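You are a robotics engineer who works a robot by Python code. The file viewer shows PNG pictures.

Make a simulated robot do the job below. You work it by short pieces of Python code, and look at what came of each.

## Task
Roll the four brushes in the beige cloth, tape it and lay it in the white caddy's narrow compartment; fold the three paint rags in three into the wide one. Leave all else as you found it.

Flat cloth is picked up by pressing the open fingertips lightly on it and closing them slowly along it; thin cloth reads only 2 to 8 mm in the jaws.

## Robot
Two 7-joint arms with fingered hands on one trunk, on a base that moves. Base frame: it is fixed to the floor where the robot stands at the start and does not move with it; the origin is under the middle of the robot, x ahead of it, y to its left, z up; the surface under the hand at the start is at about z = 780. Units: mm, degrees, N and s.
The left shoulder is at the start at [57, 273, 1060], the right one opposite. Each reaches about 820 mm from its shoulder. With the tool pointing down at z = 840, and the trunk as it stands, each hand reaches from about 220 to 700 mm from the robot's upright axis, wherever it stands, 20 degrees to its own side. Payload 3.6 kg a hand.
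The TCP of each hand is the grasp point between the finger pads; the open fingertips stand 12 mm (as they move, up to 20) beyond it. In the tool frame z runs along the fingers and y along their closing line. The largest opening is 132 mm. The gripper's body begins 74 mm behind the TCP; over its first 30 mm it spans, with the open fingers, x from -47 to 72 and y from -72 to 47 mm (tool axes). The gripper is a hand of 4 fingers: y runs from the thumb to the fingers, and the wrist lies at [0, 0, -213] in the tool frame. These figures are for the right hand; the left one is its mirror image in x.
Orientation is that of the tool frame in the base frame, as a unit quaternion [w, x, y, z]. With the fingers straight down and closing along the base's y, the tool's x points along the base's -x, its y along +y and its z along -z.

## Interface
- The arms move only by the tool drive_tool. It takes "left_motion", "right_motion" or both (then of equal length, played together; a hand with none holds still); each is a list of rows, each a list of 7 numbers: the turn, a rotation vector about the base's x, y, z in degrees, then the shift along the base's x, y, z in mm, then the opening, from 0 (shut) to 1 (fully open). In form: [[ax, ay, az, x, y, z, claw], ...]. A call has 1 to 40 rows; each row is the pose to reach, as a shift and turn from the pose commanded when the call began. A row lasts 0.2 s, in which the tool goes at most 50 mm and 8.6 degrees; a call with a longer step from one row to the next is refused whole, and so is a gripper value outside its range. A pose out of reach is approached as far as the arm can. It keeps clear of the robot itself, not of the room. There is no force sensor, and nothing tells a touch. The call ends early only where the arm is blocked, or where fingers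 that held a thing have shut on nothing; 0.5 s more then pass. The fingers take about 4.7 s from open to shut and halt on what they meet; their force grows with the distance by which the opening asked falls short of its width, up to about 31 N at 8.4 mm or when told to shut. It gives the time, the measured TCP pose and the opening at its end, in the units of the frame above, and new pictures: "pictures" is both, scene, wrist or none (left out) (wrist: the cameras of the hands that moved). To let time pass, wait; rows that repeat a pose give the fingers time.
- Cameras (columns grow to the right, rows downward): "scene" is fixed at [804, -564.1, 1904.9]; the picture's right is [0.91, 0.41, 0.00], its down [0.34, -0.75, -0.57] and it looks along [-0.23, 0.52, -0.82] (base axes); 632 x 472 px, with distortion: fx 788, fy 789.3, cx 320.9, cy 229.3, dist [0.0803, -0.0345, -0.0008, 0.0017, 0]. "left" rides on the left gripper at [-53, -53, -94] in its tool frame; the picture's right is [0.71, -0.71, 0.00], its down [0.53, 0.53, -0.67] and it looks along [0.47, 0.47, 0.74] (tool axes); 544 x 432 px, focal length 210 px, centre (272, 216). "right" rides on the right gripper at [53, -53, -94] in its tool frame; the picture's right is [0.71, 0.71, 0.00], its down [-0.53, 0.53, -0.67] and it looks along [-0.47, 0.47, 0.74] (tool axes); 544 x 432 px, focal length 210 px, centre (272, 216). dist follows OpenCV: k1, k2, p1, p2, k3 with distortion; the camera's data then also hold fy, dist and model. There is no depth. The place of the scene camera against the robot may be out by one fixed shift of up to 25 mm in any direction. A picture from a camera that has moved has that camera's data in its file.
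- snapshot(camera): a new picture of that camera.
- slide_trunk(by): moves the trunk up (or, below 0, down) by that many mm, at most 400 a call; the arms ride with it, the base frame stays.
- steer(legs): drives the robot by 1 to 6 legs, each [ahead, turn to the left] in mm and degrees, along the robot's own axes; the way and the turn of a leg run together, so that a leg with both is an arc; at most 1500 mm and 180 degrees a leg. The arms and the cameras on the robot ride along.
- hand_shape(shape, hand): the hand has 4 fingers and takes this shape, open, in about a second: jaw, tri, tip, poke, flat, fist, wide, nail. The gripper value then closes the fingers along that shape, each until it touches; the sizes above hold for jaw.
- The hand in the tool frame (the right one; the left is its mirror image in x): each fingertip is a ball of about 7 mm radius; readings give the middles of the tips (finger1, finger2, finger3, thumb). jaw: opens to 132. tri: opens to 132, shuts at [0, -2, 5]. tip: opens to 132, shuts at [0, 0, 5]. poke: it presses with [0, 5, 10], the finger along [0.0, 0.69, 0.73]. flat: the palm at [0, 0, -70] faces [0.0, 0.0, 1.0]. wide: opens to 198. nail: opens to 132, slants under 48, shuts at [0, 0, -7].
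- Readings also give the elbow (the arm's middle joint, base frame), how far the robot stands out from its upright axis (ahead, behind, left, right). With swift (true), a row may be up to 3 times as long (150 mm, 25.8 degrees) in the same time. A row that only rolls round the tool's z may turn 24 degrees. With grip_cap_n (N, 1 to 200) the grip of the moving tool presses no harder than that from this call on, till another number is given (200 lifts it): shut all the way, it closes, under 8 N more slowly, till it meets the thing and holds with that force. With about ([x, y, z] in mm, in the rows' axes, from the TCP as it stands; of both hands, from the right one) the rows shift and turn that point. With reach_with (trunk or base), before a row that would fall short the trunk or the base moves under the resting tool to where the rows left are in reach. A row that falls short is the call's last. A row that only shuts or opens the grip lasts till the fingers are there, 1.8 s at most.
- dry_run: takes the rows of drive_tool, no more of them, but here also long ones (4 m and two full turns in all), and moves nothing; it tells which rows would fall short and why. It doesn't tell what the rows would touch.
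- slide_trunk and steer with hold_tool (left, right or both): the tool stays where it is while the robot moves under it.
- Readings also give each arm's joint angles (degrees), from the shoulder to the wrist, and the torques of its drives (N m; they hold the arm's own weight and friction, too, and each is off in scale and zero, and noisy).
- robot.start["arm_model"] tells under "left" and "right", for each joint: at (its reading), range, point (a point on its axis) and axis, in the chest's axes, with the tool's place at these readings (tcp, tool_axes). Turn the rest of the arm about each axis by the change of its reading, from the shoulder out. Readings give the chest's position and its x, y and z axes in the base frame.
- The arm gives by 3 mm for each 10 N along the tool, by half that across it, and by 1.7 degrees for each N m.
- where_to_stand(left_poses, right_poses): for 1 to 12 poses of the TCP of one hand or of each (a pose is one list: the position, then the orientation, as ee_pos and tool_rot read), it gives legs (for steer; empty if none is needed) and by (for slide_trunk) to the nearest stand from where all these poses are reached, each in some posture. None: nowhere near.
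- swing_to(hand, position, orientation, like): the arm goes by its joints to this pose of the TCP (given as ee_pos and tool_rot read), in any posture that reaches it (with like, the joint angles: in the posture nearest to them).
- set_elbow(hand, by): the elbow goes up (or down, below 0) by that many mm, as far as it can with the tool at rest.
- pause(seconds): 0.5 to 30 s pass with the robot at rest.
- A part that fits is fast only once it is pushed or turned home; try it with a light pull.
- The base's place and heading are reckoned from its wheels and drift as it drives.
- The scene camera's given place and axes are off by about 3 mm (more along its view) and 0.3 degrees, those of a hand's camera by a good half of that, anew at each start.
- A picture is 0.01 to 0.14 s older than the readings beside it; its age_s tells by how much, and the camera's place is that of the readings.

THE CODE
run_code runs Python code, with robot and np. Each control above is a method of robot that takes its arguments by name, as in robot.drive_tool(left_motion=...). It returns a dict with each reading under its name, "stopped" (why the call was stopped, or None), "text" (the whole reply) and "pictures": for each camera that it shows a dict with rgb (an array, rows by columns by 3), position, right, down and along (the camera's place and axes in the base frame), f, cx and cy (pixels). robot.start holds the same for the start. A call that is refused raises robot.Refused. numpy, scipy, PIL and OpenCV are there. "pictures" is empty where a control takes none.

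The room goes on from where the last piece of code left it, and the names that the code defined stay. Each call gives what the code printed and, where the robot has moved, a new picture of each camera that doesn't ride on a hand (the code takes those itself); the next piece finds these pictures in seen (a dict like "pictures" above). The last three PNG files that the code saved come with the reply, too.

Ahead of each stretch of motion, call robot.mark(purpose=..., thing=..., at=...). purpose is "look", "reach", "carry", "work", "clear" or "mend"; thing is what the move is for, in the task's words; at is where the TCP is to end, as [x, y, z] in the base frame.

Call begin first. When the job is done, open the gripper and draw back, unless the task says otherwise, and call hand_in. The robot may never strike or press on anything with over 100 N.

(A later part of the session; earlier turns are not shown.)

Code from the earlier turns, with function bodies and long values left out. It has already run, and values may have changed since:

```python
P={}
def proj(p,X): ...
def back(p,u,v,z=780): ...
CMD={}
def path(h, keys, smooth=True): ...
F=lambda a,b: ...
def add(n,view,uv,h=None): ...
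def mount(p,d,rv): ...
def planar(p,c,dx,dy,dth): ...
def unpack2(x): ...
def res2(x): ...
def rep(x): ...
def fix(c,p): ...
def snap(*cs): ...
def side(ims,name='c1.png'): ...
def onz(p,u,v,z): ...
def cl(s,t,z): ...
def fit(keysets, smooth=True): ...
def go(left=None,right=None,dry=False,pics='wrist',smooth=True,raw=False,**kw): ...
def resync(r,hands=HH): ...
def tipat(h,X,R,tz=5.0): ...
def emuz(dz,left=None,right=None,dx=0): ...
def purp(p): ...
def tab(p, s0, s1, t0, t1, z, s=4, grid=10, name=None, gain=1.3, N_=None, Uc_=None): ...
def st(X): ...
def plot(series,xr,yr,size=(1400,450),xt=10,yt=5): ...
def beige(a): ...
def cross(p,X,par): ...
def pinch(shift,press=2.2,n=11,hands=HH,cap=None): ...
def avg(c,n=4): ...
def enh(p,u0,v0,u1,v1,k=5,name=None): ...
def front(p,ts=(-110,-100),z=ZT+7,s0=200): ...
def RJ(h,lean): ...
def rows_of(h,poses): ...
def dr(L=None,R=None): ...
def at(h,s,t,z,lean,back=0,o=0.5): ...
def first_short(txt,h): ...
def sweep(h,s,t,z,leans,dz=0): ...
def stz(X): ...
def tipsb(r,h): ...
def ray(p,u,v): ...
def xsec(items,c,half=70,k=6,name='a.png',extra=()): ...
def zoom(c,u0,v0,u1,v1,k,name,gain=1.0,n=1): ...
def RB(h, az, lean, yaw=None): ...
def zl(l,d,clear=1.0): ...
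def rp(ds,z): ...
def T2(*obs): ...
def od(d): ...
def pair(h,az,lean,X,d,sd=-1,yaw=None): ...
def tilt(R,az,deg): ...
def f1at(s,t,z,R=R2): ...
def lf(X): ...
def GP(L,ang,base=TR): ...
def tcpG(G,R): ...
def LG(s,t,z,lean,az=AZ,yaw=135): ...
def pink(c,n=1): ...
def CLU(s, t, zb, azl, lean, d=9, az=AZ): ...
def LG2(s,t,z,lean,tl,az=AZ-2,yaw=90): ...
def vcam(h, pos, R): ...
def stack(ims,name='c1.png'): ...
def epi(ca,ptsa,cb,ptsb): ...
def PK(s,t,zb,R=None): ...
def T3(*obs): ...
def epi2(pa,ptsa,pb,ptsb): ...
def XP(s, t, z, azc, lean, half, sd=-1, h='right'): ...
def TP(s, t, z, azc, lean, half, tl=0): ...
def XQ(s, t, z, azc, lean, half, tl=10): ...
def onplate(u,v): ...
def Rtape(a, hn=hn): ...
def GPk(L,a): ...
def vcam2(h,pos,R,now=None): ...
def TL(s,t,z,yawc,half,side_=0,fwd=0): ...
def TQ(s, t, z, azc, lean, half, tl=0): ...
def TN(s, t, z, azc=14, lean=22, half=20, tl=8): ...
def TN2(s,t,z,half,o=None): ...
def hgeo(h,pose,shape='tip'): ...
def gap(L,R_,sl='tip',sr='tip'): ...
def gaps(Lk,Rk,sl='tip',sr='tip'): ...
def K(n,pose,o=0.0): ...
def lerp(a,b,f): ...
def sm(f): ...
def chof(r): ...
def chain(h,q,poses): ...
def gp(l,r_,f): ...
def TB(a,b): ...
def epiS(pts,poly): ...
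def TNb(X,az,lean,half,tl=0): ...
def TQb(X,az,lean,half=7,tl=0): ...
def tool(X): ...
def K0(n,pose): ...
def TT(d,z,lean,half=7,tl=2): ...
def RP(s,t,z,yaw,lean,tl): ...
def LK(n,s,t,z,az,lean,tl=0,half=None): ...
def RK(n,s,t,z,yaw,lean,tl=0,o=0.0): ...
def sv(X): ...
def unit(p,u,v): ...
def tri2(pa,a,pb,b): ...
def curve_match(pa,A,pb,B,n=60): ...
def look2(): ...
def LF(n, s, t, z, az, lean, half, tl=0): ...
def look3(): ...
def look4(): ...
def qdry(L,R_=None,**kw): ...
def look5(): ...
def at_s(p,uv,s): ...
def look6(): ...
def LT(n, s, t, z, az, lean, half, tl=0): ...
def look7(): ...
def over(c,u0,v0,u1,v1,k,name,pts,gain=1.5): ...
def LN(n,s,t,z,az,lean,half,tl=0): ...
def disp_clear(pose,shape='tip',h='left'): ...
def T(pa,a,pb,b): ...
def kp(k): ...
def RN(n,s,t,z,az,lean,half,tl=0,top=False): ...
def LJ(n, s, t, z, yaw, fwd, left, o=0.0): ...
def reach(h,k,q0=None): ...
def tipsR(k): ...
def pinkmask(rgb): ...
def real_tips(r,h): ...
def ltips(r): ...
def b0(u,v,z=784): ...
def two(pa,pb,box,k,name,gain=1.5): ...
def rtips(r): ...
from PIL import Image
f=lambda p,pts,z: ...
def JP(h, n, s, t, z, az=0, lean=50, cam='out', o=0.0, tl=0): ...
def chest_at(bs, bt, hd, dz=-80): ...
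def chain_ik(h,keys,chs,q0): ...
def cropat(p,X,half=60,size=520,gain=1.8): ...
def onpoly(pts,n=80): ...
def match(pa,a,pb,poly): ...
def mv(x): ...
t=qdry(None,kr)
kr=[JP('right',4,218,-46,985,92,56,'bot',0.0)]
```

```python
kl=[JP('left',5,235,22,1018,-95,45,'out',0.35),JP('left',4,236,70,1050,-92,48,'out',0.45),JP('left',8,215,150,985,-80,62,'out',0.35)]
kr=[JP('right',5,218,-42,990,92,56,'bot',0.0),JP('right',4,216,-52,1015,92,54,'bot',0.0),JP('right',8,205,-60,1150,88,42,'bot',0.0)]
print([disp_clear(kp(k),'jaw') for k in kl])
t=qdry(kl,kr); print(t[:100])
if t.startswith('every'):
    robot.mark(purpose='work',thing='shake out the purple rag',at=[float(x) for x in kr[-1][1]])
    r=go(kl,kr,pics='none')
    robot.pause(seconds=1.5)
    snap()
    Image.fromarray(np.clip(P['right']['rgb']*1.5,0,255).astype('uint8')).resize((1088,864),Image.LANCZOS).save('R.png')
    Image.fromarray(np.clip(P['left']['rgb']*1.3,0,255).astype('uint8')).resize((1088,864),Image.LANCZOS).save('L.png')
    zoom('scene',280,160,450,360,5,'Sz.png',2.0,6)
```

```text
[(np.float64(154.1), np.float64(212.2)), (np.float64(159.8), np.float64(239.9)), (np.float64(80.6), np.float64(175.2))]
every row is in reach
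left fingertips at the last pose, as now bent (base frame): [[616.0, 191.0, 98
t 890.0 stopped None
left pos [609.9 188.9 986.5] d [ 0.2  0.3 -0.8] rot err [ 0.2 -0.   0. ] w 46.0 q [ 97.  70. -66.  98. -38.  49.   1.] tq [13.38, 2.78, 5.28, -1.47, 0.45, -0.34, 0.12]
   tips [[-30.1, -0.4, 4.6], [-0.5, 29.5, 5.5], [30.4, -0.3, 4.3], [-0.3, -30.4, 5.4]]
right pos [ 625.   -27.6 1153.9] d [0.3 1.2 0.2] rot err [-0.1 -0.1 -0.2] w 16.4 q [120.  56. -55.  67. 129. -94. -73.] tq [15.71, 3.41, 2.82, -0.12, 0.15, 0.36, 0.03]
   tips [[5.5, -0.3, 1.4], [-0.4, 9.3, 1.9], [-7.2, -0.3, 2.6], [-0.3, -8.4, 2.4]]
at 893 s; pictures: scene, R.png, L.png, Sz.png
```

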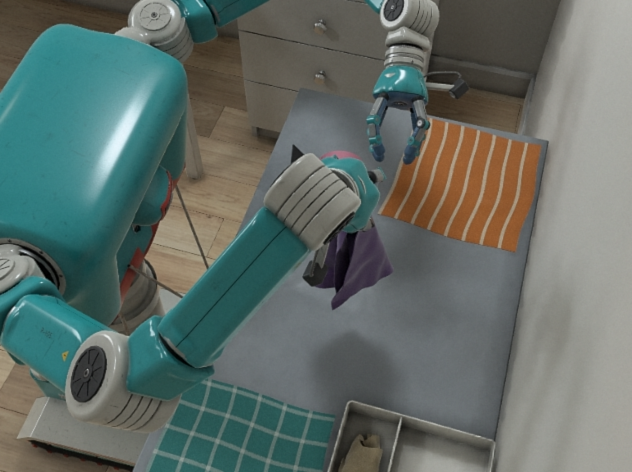

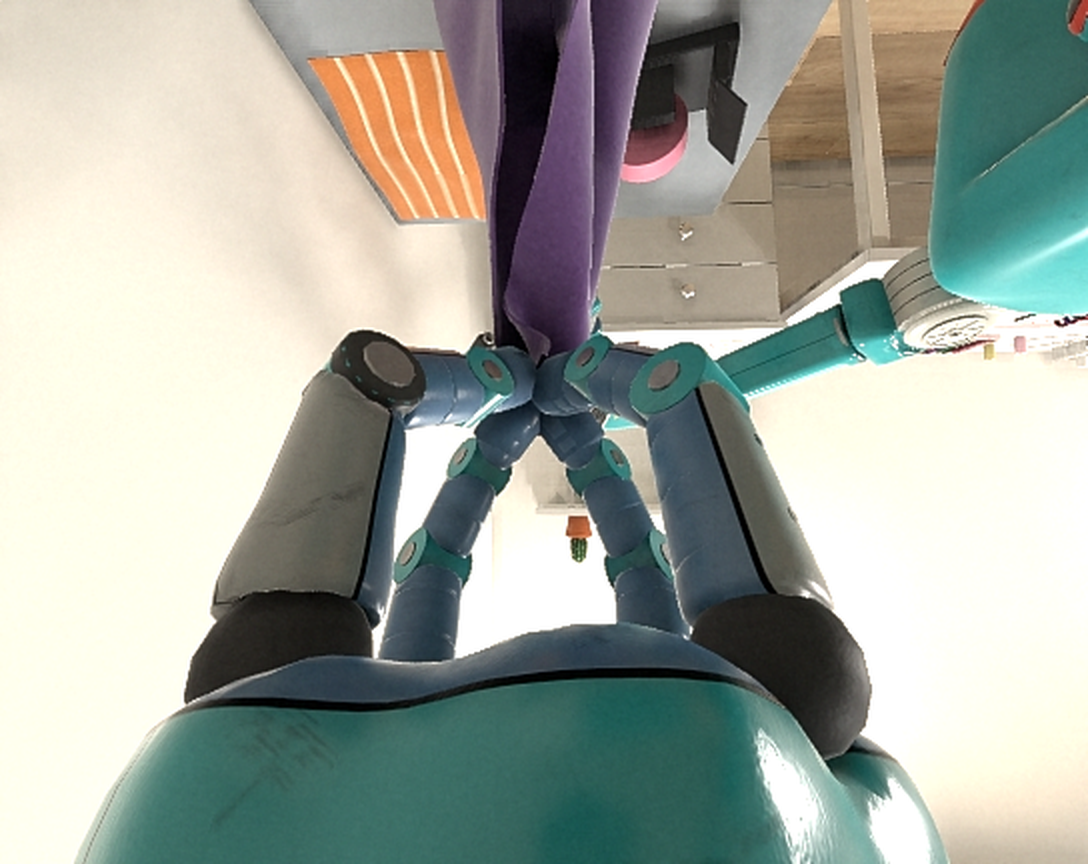

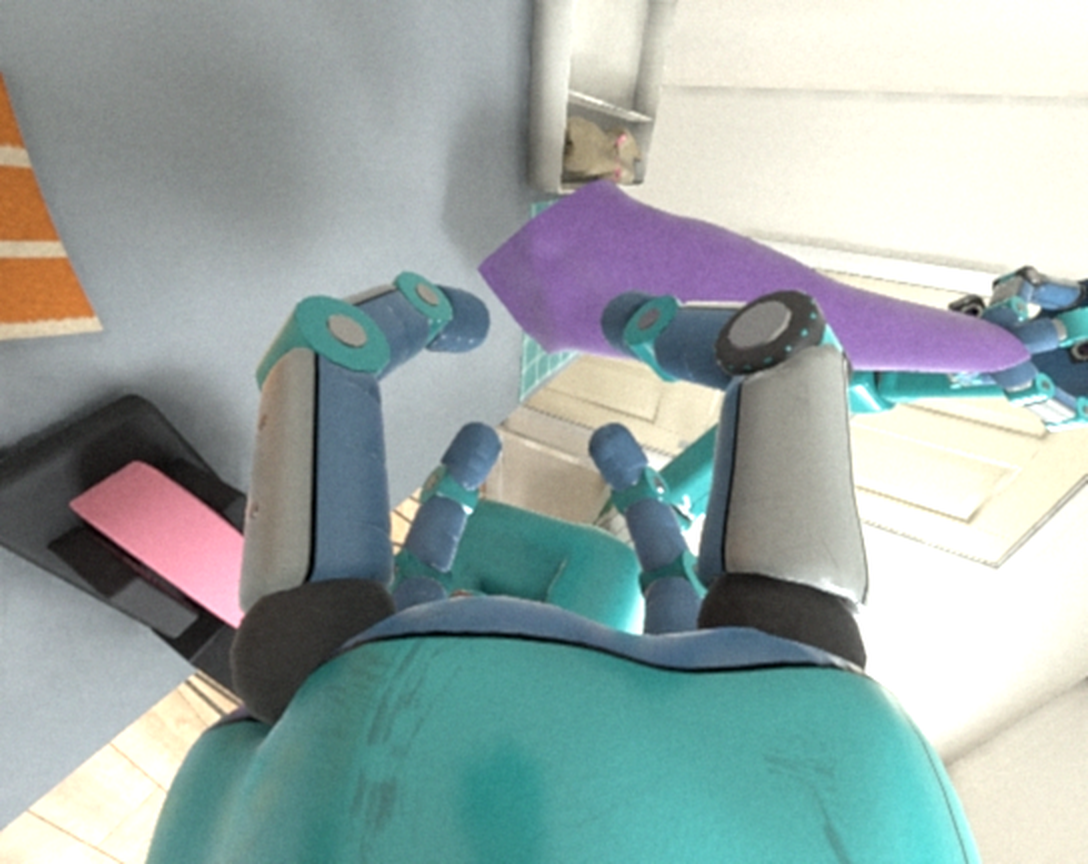

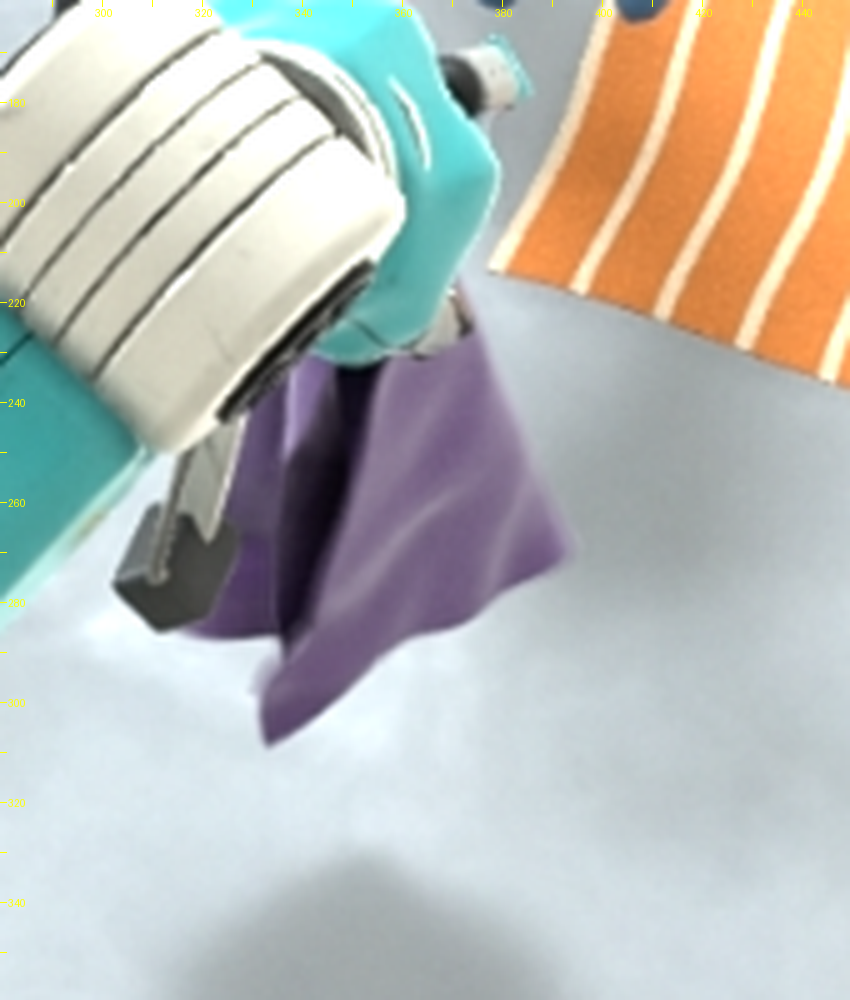

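```python
S_=P['scene'];L_=P['left']
nip=np.array([205,-60,1150.])
for uv in ((333,309),(393,270),(331,299)):
    print(uv,[(z,np.round(sv(back(S_,*uv,z)))[:2].tolist(),round(float(np.linalg.norm(np.array(sv(back(S_,*uv,z)))-nip)))) for z in (880,900,920,940)])
print('far pt',T(L_,(303,91),S_,(393,270)))
print('bottom',[(z,np.round(sv(back(L_,240,135,z)))[:2].tolist(),round(float(np.linalg.norm(np.array(sv(back(L_,240,135,z)))-nip)))) for z in (810,820,830,840)])
chn=chof(r); qR0=np.array(r['right_joint angles']); qL0=np.array(r['left_joint angles'])
for az in (10,-10,-25):
    print(az,chain_ik('right',[JP('right',1,235,-70,1150,a,42,'bot') for a in np.linspace(88,az,5)],[chn]*5,qR0)[-1],qdry(None,[JP('right',14,235,-70,1150,az,42,'bot')])[:120])
```

```text
(333, 309) [(880, [192.0, -78.0], 271), (900, [194.0, -88.0], 252), (920, [198.0, -99.0], 233), (940, [200.0, -110.0], 216)]
(393, 270) [(880, [260.0, 14.0], 285), (900, [261.0, 2.0], 264), (920, [263.0, -10.0], 242), (940, [265.0, -23.0], 221)]
(331, 299) [(880, [184.0, -62.0], 271), (900, [187.0, -73.0], 251), (920, [190.0, -84.0], 232), (940, [193.0, -95.0], 213)]
far pt (array([264.5, -18.2, 932.5]), np.float64(1.0))
bottom [(810, [188.0, -68.0], 341), (820, [192.0, -54.0], 330), (830, [195.0, -39.0], 321), (840, [199.0, -25.0], 312)]
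10 (0.1, [139, 57, -77, 88, 96, -89, 11], 26, [-6, -340, 1192]) every row is in reach
right fingertips at the last pose, as now bent (base frame): [[649.0, -29.0, 1150.0], [656.0, -25.
-10 (0.3, [143, 49, -83, 82, 93, -98, 29], 17, [-8, -296, 1209]) every row is in reach
right fingertips at the last pose, as now bent (base frame): [[650.0, -27.0, 1150.0], [659.0, -25.
-25 (0.0, [145, 42, -87, 74, 93, -105, 38], 10, [-8, -258, 1215]) every row is in reach
right fingertips at the last pose, as now bent (base frame): [[651.0, -26.0, 1150.0], [660.0, -26.
at 896 s; pictures: scene
```

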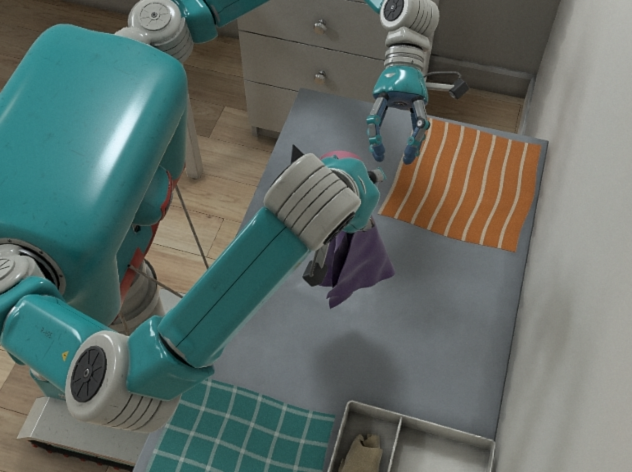

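```python
kr=[JP('right',12,250,-80,1165,-15,58,'out',0.0)]
print(np.degrees((kr[0][2]*CMD['right'][1].inv()).magnitude()),chain_ik('right',kr,[chn],qR0))
t=qdry(None,kr); print(t[:100])
if t.startswith('every'):
    robot.mark(purpose='work',thing='shake out the purple rag',at=[float(x) for x in kr[-1][1]])
    r=go(None,kr,pics='none')
    robot.pause(seconds=1.5)
    snap()
    Image.fromarray(np.clip(P['right']['rgb']*1.5,0,255).astype('uint8')).resize((1088,864),Image.LANCZOS).save('R.png')
    Image.fromarray(np.clip(P['left']['rgb']*1.3,0,255).astype('uint8')).resize((1088,864),Image.LANCZOS).save('L.png')
    zoom('scene',310,180,480,380,5,'Sz.png',2.0,6)
```

```text
75.32734032291998 [(0.0, [142, 50, -81, 91, 76, -99, -53], 15, [-2, -301, 1203])]
every row is in reach
right fingertips at the last pose, as now bent (base frame): [[665.0, -43.0, 1
t 901.8 stopped None
right pos [ 667.6  -39.3 1168.4] d [0.4 0.4 0.8] rot err [-0.2 -0.  -0.3] w 15.2 q [142.  50. -82.  90.  77. -99. -53.] tq [12.85, 2.97, 2.42, -2.67, -0.45, 0.14, -0.02]
   tips [[5.5, -0.3, 1.4], [-0.4, 9.3, 1.9], [-7.2, -0.3, 2.6], [0.3, -9.4, 1.9]]
at 905 s; pictures: scene, R.png, L.png, Sz.png
```

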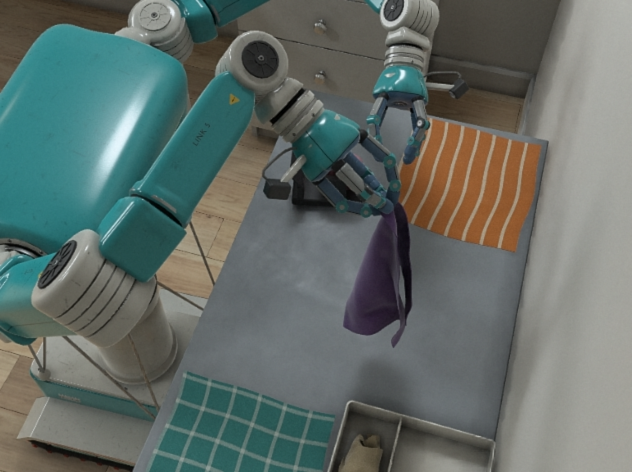

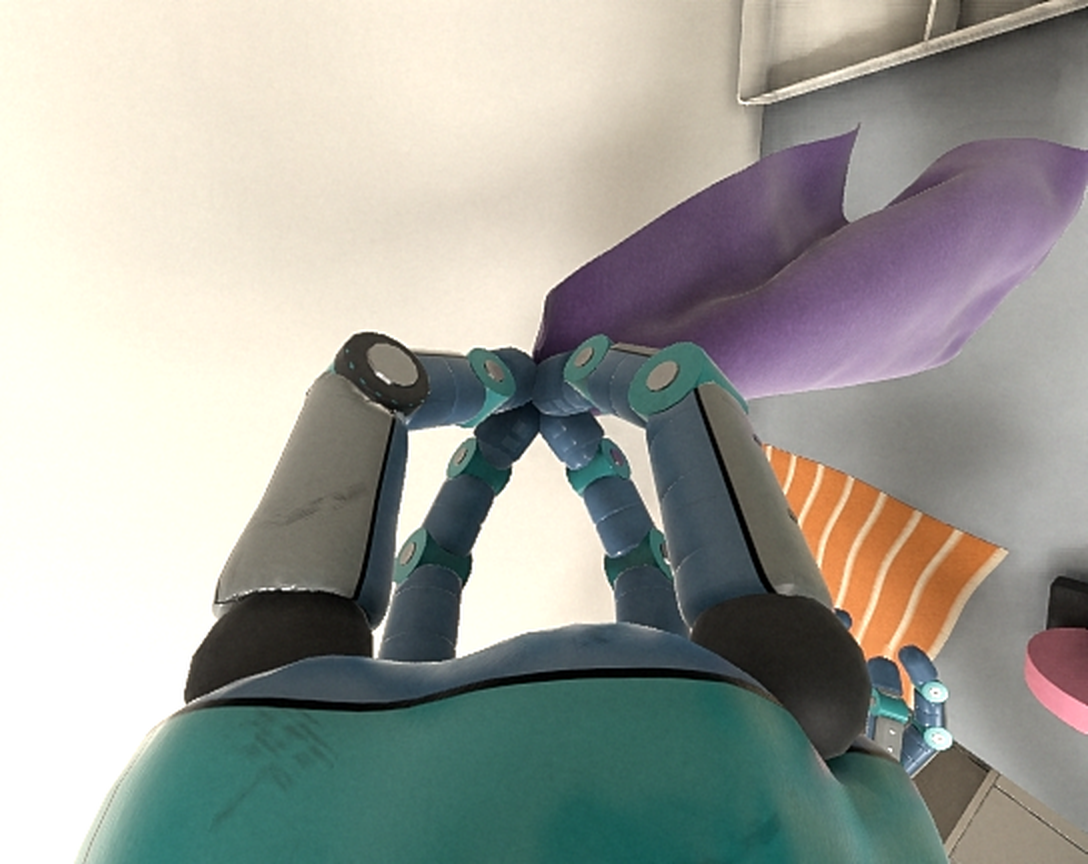

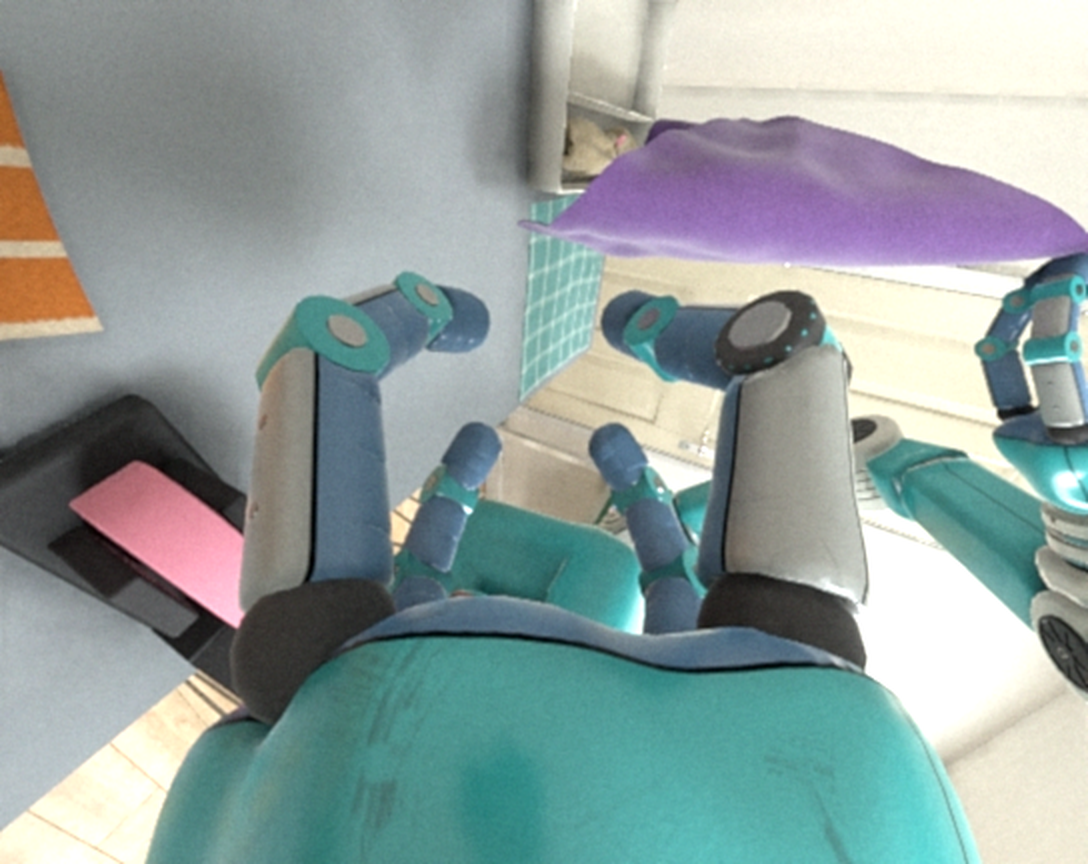

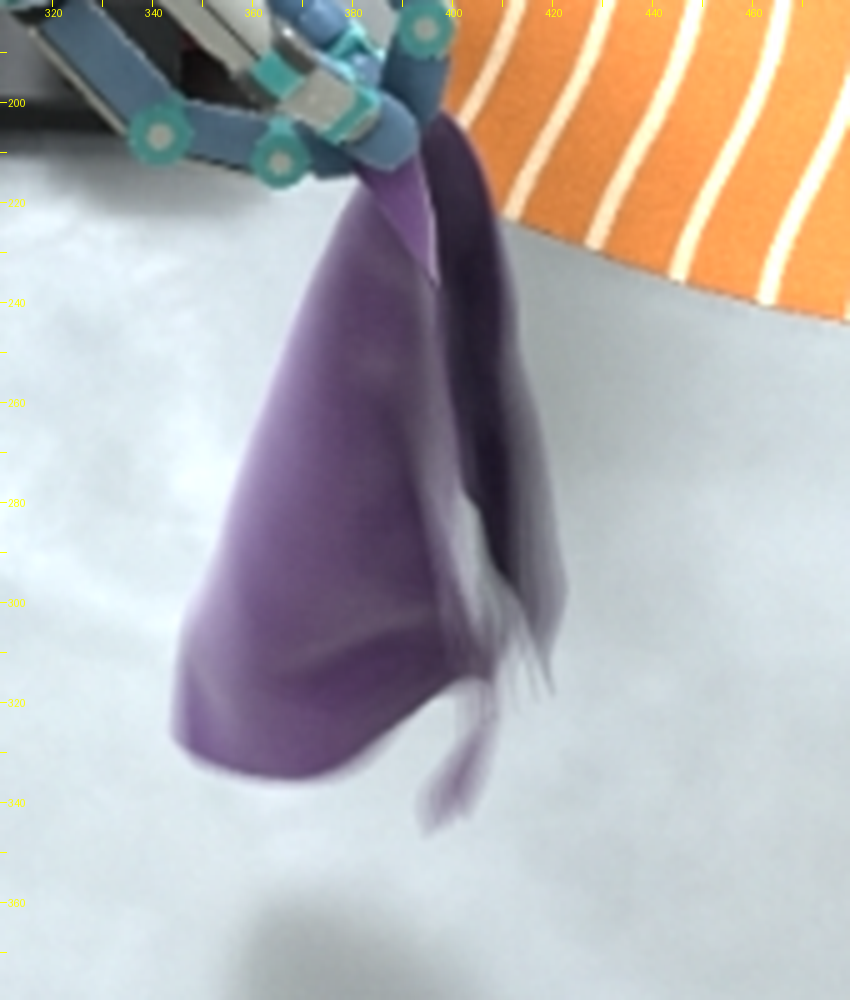

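```python
snap(); print('Clow',T(P['right'],(429,62),P['scene'],(396,346)))
k0=JP('right',1,250,-80,1165,-15,58,'out',0.0)
for sg in (1,-1):
    ks=[JP('right',4,250,-80,1165,-15,58,'out',0.0,tl=sg*a) for a in (45,90,135,180)]
    print(sg,[o[1][6] for o in chain_ik('right',ks,[chof(r)]*4,r['right_joint angles'])])
```

```text
Clow (array([ 296.8, -138.1,  936.4]), np.float64(3.1))
1 [-8, 36, 80, 124]
-1 [-97, -142, -170, -170]
at 907 s; pictures: none, as the robot has not moved
```

```python
kr=[JP('right',n,250+10*a/180,-80-15*a/180,1165,-15,58,'out',0.0,tl=a) for n,a in ((4,20),(6,70),(6,120),(6,165),(4,180))]
t=qdry(None,kr); print(t[:100])
if t.startswith('every'):
    r=go(None,kr,pics='none')
    robot.pause(seconds=3)
    snap()
    Image.fromarray(np.clip(P['right']['rgb']*1.5,0,255).astype('uint8')).resize((1088,864),Image.LANCZOS).save('R.png')
    Image.fromarray(np.clip(P['left']['rgb']*1.3,0,255).astype('uint8')).resize((1088,864),Image.LANCZOS).save('L.png')
    zoom('scene',310,180,480,380,5,'Sz.png',2.0,1)
```

```text
every row is in reach
right fingertips at the last pose, as now bent (base frame): [[683.0, -49.0, 1
t 912.5 stopped None
right pos [ 679.7  -52.9 1168.3] d [0.9 0.6 0.7] rot err [ 0.1 -0.  -0.1] w 10.9 q [ 136.   51.  -75.   90.   72. -102.  124.] tq [14.01, 3.06, 2.56, -1.84, -0.52, 0.07, 0.07]
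   tips [[6.5, -0.1, 2.3], [0.0, 7.5, 3.7], [-7.0, 0.2, 3.2], [-0.1, -4.6, 1.1]]
at 916 s; pictures: scene, R.png, L.png, Sz.png
```

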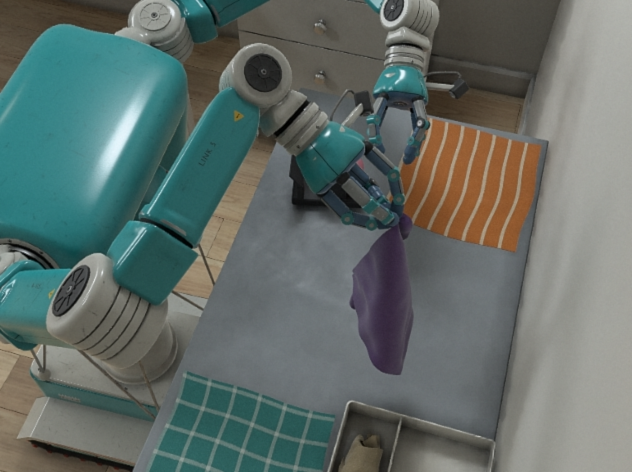

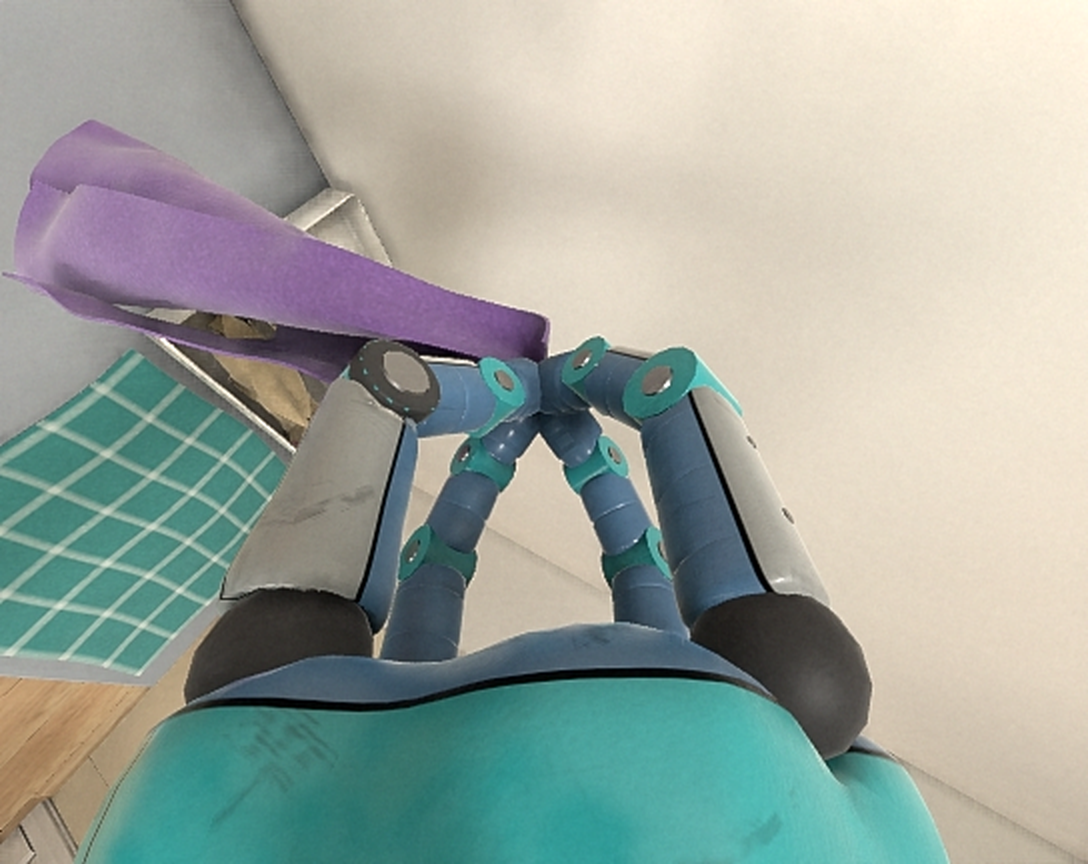

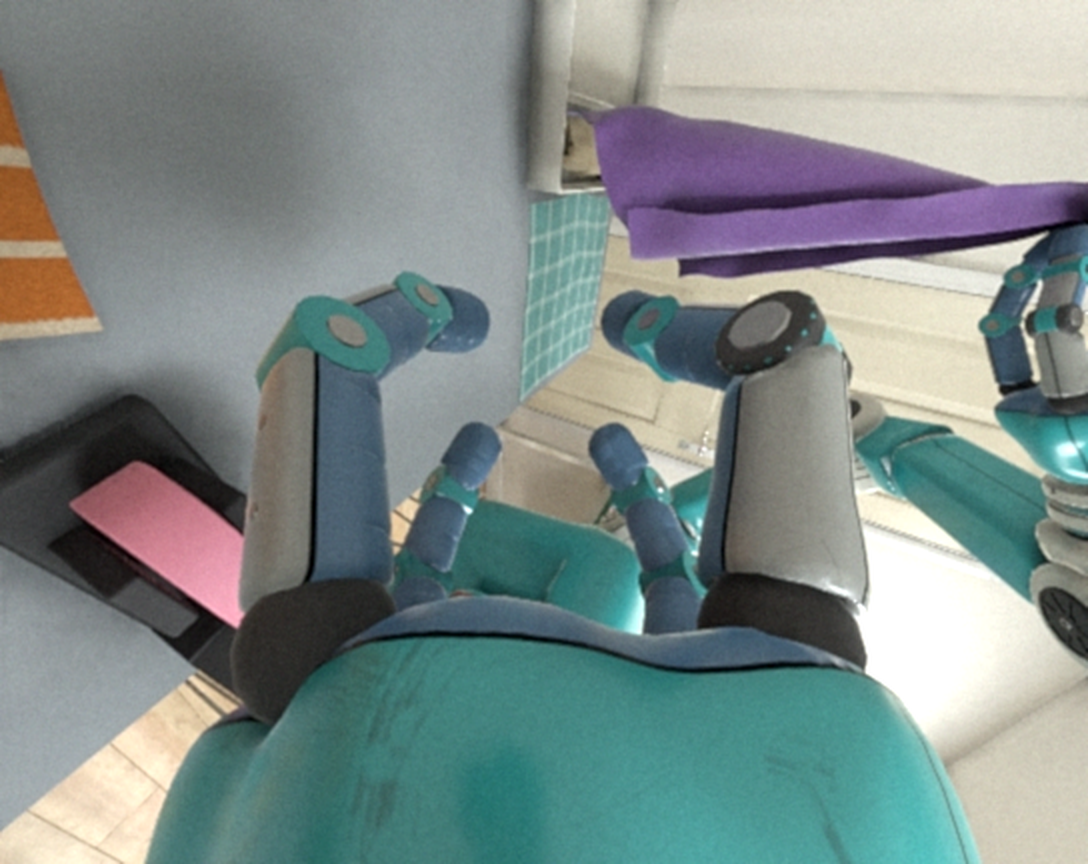

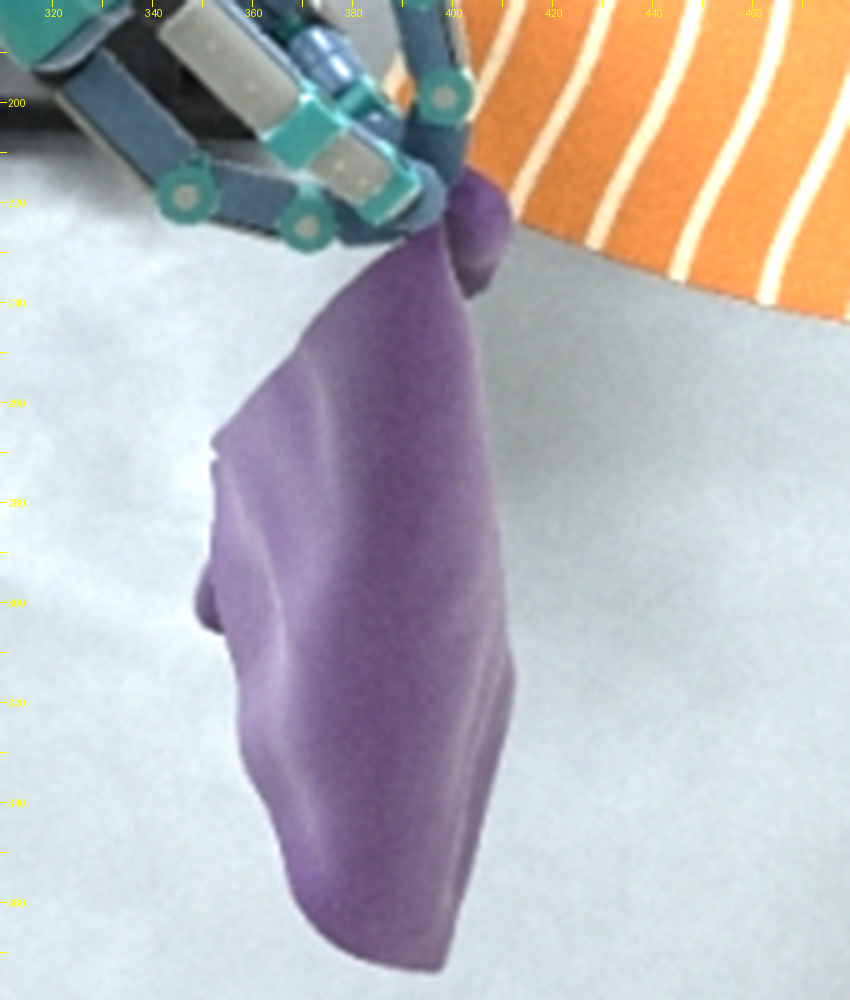

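```python
snap()
R_=P['right'];S_=P['scene'];L_=P['left']
zoom('left',275,40,420,150,7,'Lz.png',1.7,1)
zoom('right',0,50,140,190,7,'Rz.png',2.0,1)
for a in ((314,105),(316,129),(340,137),(298,62),(284,56),(320,53)):
    print(a,[(b,)+T(L_,a,R_,b) for b in ((38,92),(1,137),(46,60),(16,90),(8,125),(35,96)) if T(L_,a,R_,b)[1]<12])
```

```text
(314, 105) [((38, 92), array([251.9, -61.2, 935.8]), np.float64(5.9)), ((16, 90), array([246.6, -55.4, 936.2]), np.float64(5.7)), ((35, 96), array([249.9, -63.2, 934.7]), np.float64(2.2))]
(316, 129) [((1, 137), array([213.1, -75.9, 939.2]), np.float64(8.3)), ((8, 125), array([218.7, -69.9, 941.5]), np.float64(0.8))]
(340, 137) [((1, 137), array([211. , -65.7, 977.9]), np.float64(6.6)), ((8, 125), array([215.9, -60.7, 979.2]), np.float64(1.3))]
(298, 62) [((46, 60), array([290. , -51.2, 907.2]), np.float64(8.2))]
(284, 56) [((46, 60), array([295.7, -54.5, 885.8]), np.float64(7.8))]
(320, 53) []
at 918 s; pictures: Lz.png, Rz.png
```

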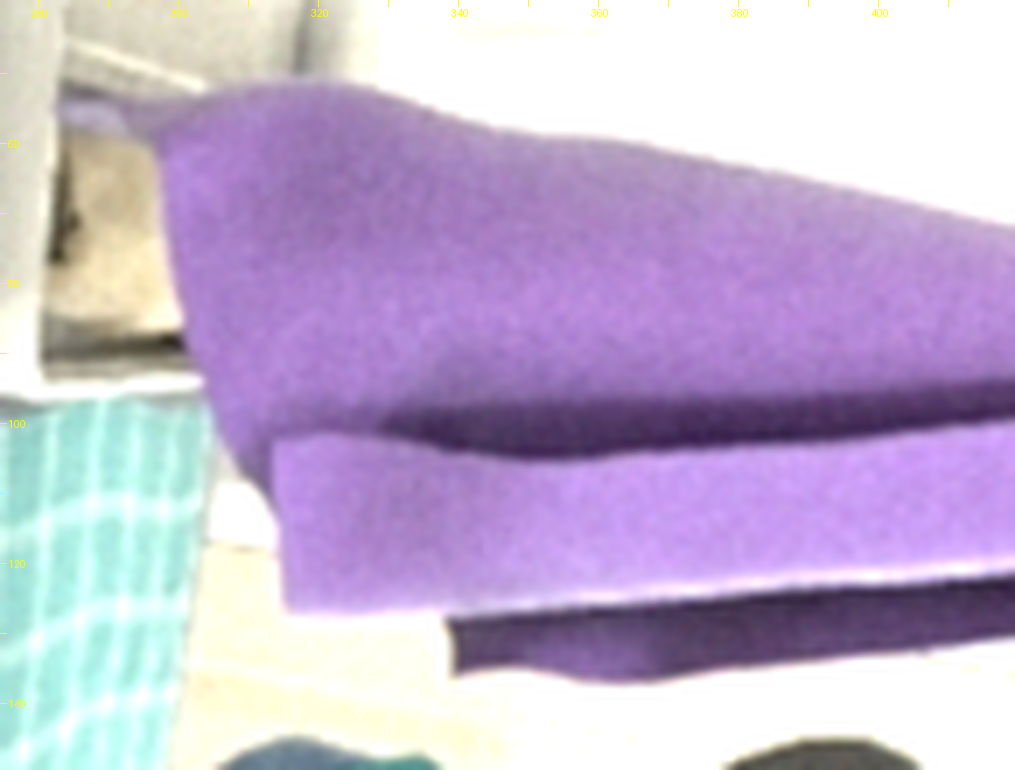

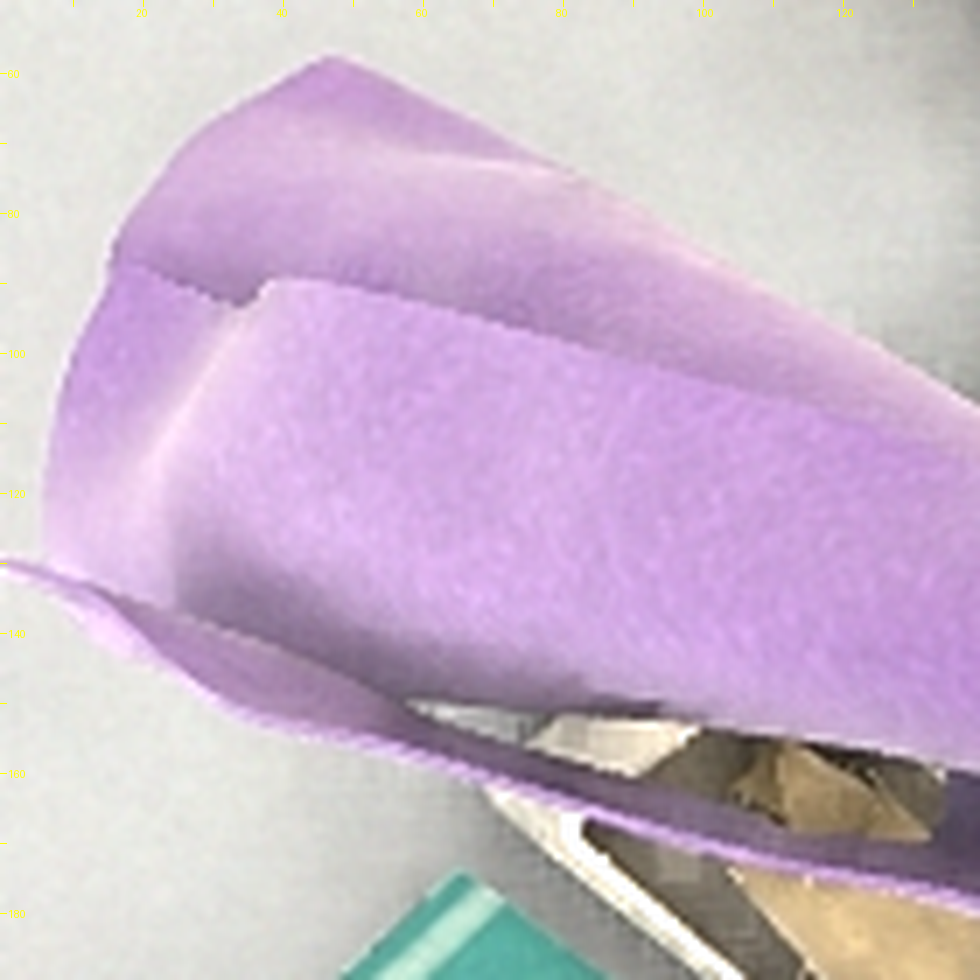

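```python
chn=chof(r); qR0=np.array(r['right_joint angles']); qL0=np.array(r['left_joint angles'])
kr=[JP('right',3,260.5,-93,1165,-10,58,'in',0.0),JP('right',7,264.5,-82,1165,25,58,'in',0.0),JP('right',3,265,-80,1165,30,58,'in',0.0)]
print(np.degrees((JP('right',3,260,-95,1165,-15,58,'in',0.0)[2]*CMD['right'][1].inv()).magnitude()))
kl=[JP('left',13,222,25,948,-80,82,'bot',0.25)]
fut=[JP('left',1,232,-72,945,-80,82,'bot',0.2),JP('left',1,240,30,1040,-70,62,'bot'),JP('left',1,250,120,1100,-25,55,'out')]
print(chain_ik('left',kl+fut,[chn]*4,qL0)); print(chain_ik('right',kr,[chn]*3,qR0))
print([disp_clear(kp(k),'jaw') for k in kl+fut])
t=qdry(kl,kr); print(t[:200])
```

```text
2.3641172274621172e-14
[(0.0, [94, 55, -76, 100, -8, 19, 57], 43, [22, 476, 995]), (0.0, [99, 39, -79, 90, -9, 13, 59], 53, [59, 395, 997]), (0.1, [138, 54, -111, 92, -5, 26, 84], 32, [-28, 415, 1176]), (0.0, [168, 50, -134, 100, -57, 27, 84], 2, [-134, 377, 1264])]
[(0.0, [135, 53, -73, 93, 72, -99, 121], 16, [12, -324, 1180]), (0.1, [124, 66, -62, 97, 85, -74, 90], 40, [7, -396, 1140]), (0.0, [123, 67, -61, 96, 88, -72, 84], 43, [7, -402, 1133])]
[(np.float64(22.0), np.float64(86.9)), (np.float64(56.2), np.float64(83.9)), (np.float64(128.5), np.float64(221.6)), (np.float64(215.1), np.float64(304.1))]
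every row is in reach
left fingertips at the last pose, as now bent (base frame): [[611.0, 58.0, 926.0], [613.0, 51.0, 968.0], [653.0, 64.0, 968.0], [652.0, 70.0, 926.0]]
right fingertips at the last
at 918 s; pictures: scene
```

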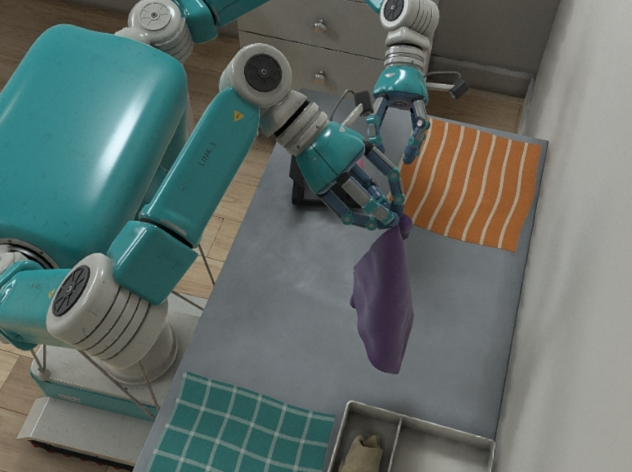

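```python
kl=[JP('left',13,230,15,950,-80,82,'bot',0.25)]
pth=path('left',kl)
cl_=[disp_clear(p_,'jaw')[0] for p_ in pth]; print(min(cl_))
if min(cl_)>15:
    robot.mark(purpose='reach',thing='second corner of the purple rag',at=[float(x) for x in JP('left',1,232,-72,945,-80,82,'bot')[1]])
    r=go(kl,kr,pics='none')
    robot.pause(seconds=3)
    snap()
    Image.fromarray(np.clip(P['right']['rgb']*1.5,0,255).astype('uint8')).resize((1088,864),Image.LANCZOS).save('R.png')
    Image.fromarray(np.clip(P['left']['rgb']*1.3,0,255).astype('uint8')).resize((1088,864),Image.LANCZOS).save('L.png')
    zoom('scene',310,180,480,380,5,'Sz.png',2.0,1)
```

```text
33.1
t 920.9 stopped None
left pos [639.7  56.9 949.8] d [ 0.2  0.3 -0.9] rot err [-0.2  0.3 -0.1] w 32.0 q [ 95.  53. -76.  98.  -9.  19.  58.] tq [13.83, 4.05, 6.56, -0.59, 0.32, -0.08, 0.06]
   tips [[-24.8, 0.6, 5.9], [0.9, 23.5, 5.8], [23.9, 0.1, 4.7], [-0.1, -22.9, 5.4]]
right pos [ 683.3  -40.4 1167.8] d [0.4 0.8 0.2] rot err [-0.   0.1  0.1] w 10.9 q [122.  66. -60.  96.  88. -73.  84.] tq [13.31, 2.45, 3.38, -1.62, -0.27, 0.36, 0.11]
   tips [[6.5, -0.1, 2.3], [0.0, 7.5, 3.7], [-7.0, 0.2, 3.2], [-0.1, -4.6, 1.1]]
at 924 s; pictures: scene, R.png, L.png, Sz.png
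```

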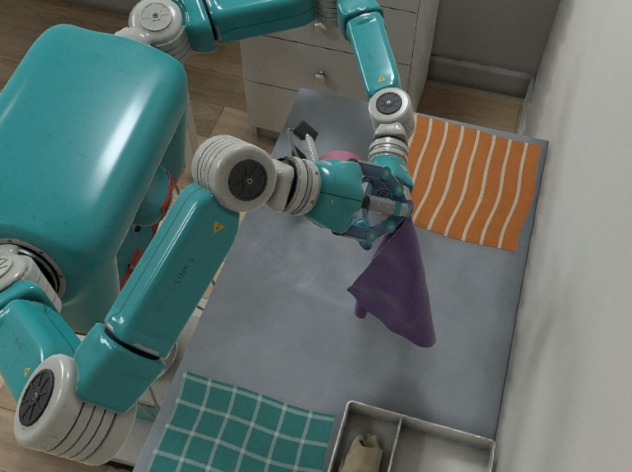

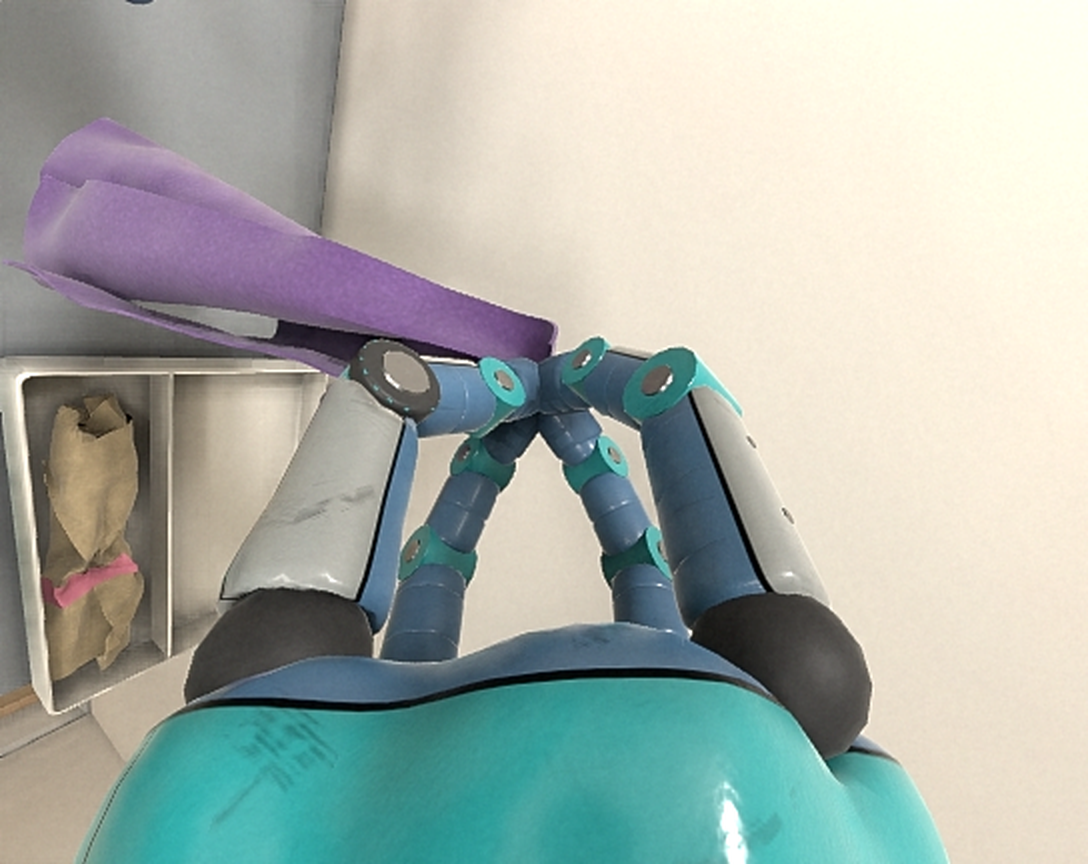

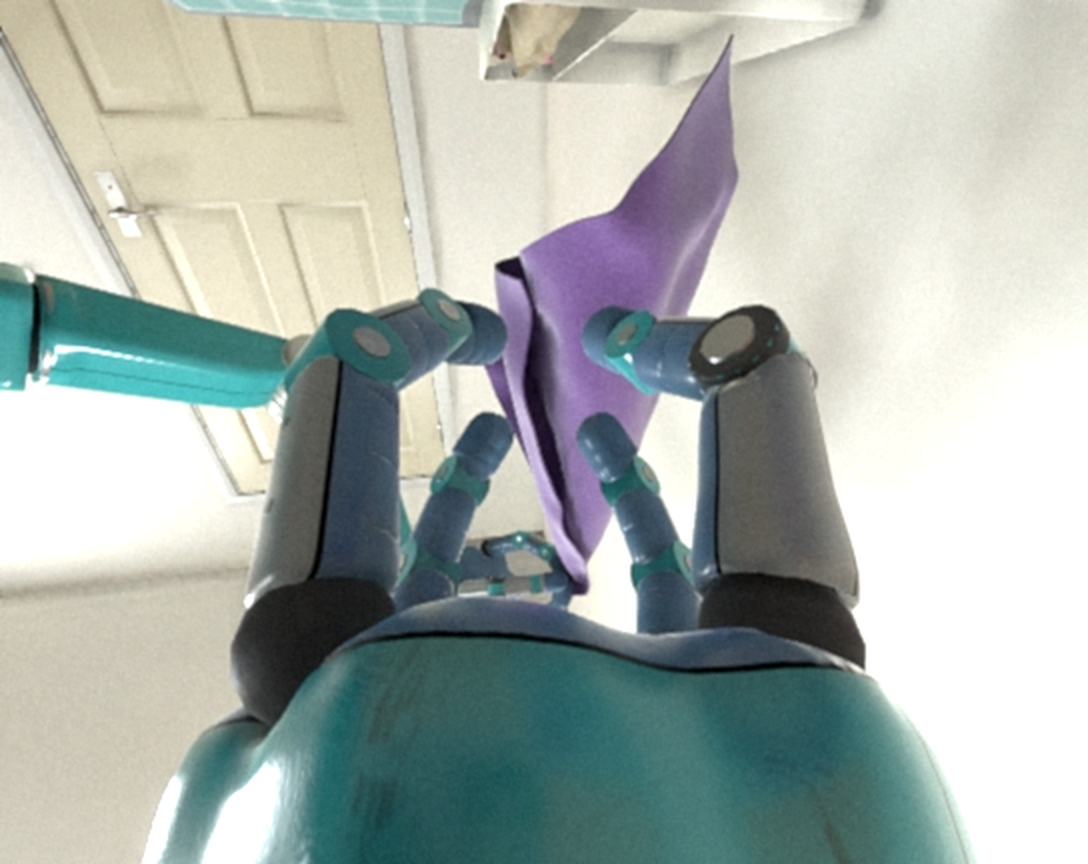

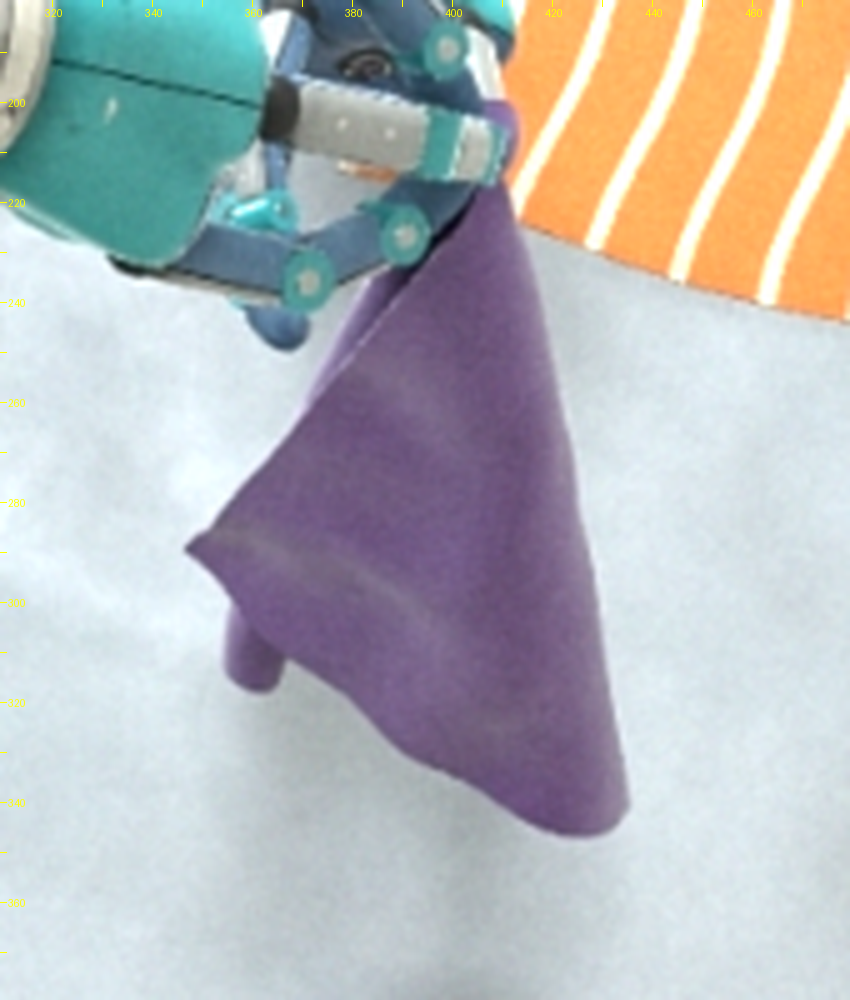

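```python
snap()
R_=P['right'];S_=P['scene'];L_=P['left']
zoom('left',230,95,320,230,8,'Lz.png',2.0,1)
zoom('right',0,50,140,190,7,'Rz.png',2.0,1)
print(proj(L_,cl(235,-61,936)),proj(R_,cl(235,-61,936)))
```

```text
[260.94070027 139.40455647] [35.23664489 90.83079174]
at 924 s; pictures: Lz.png, Rz.png
```

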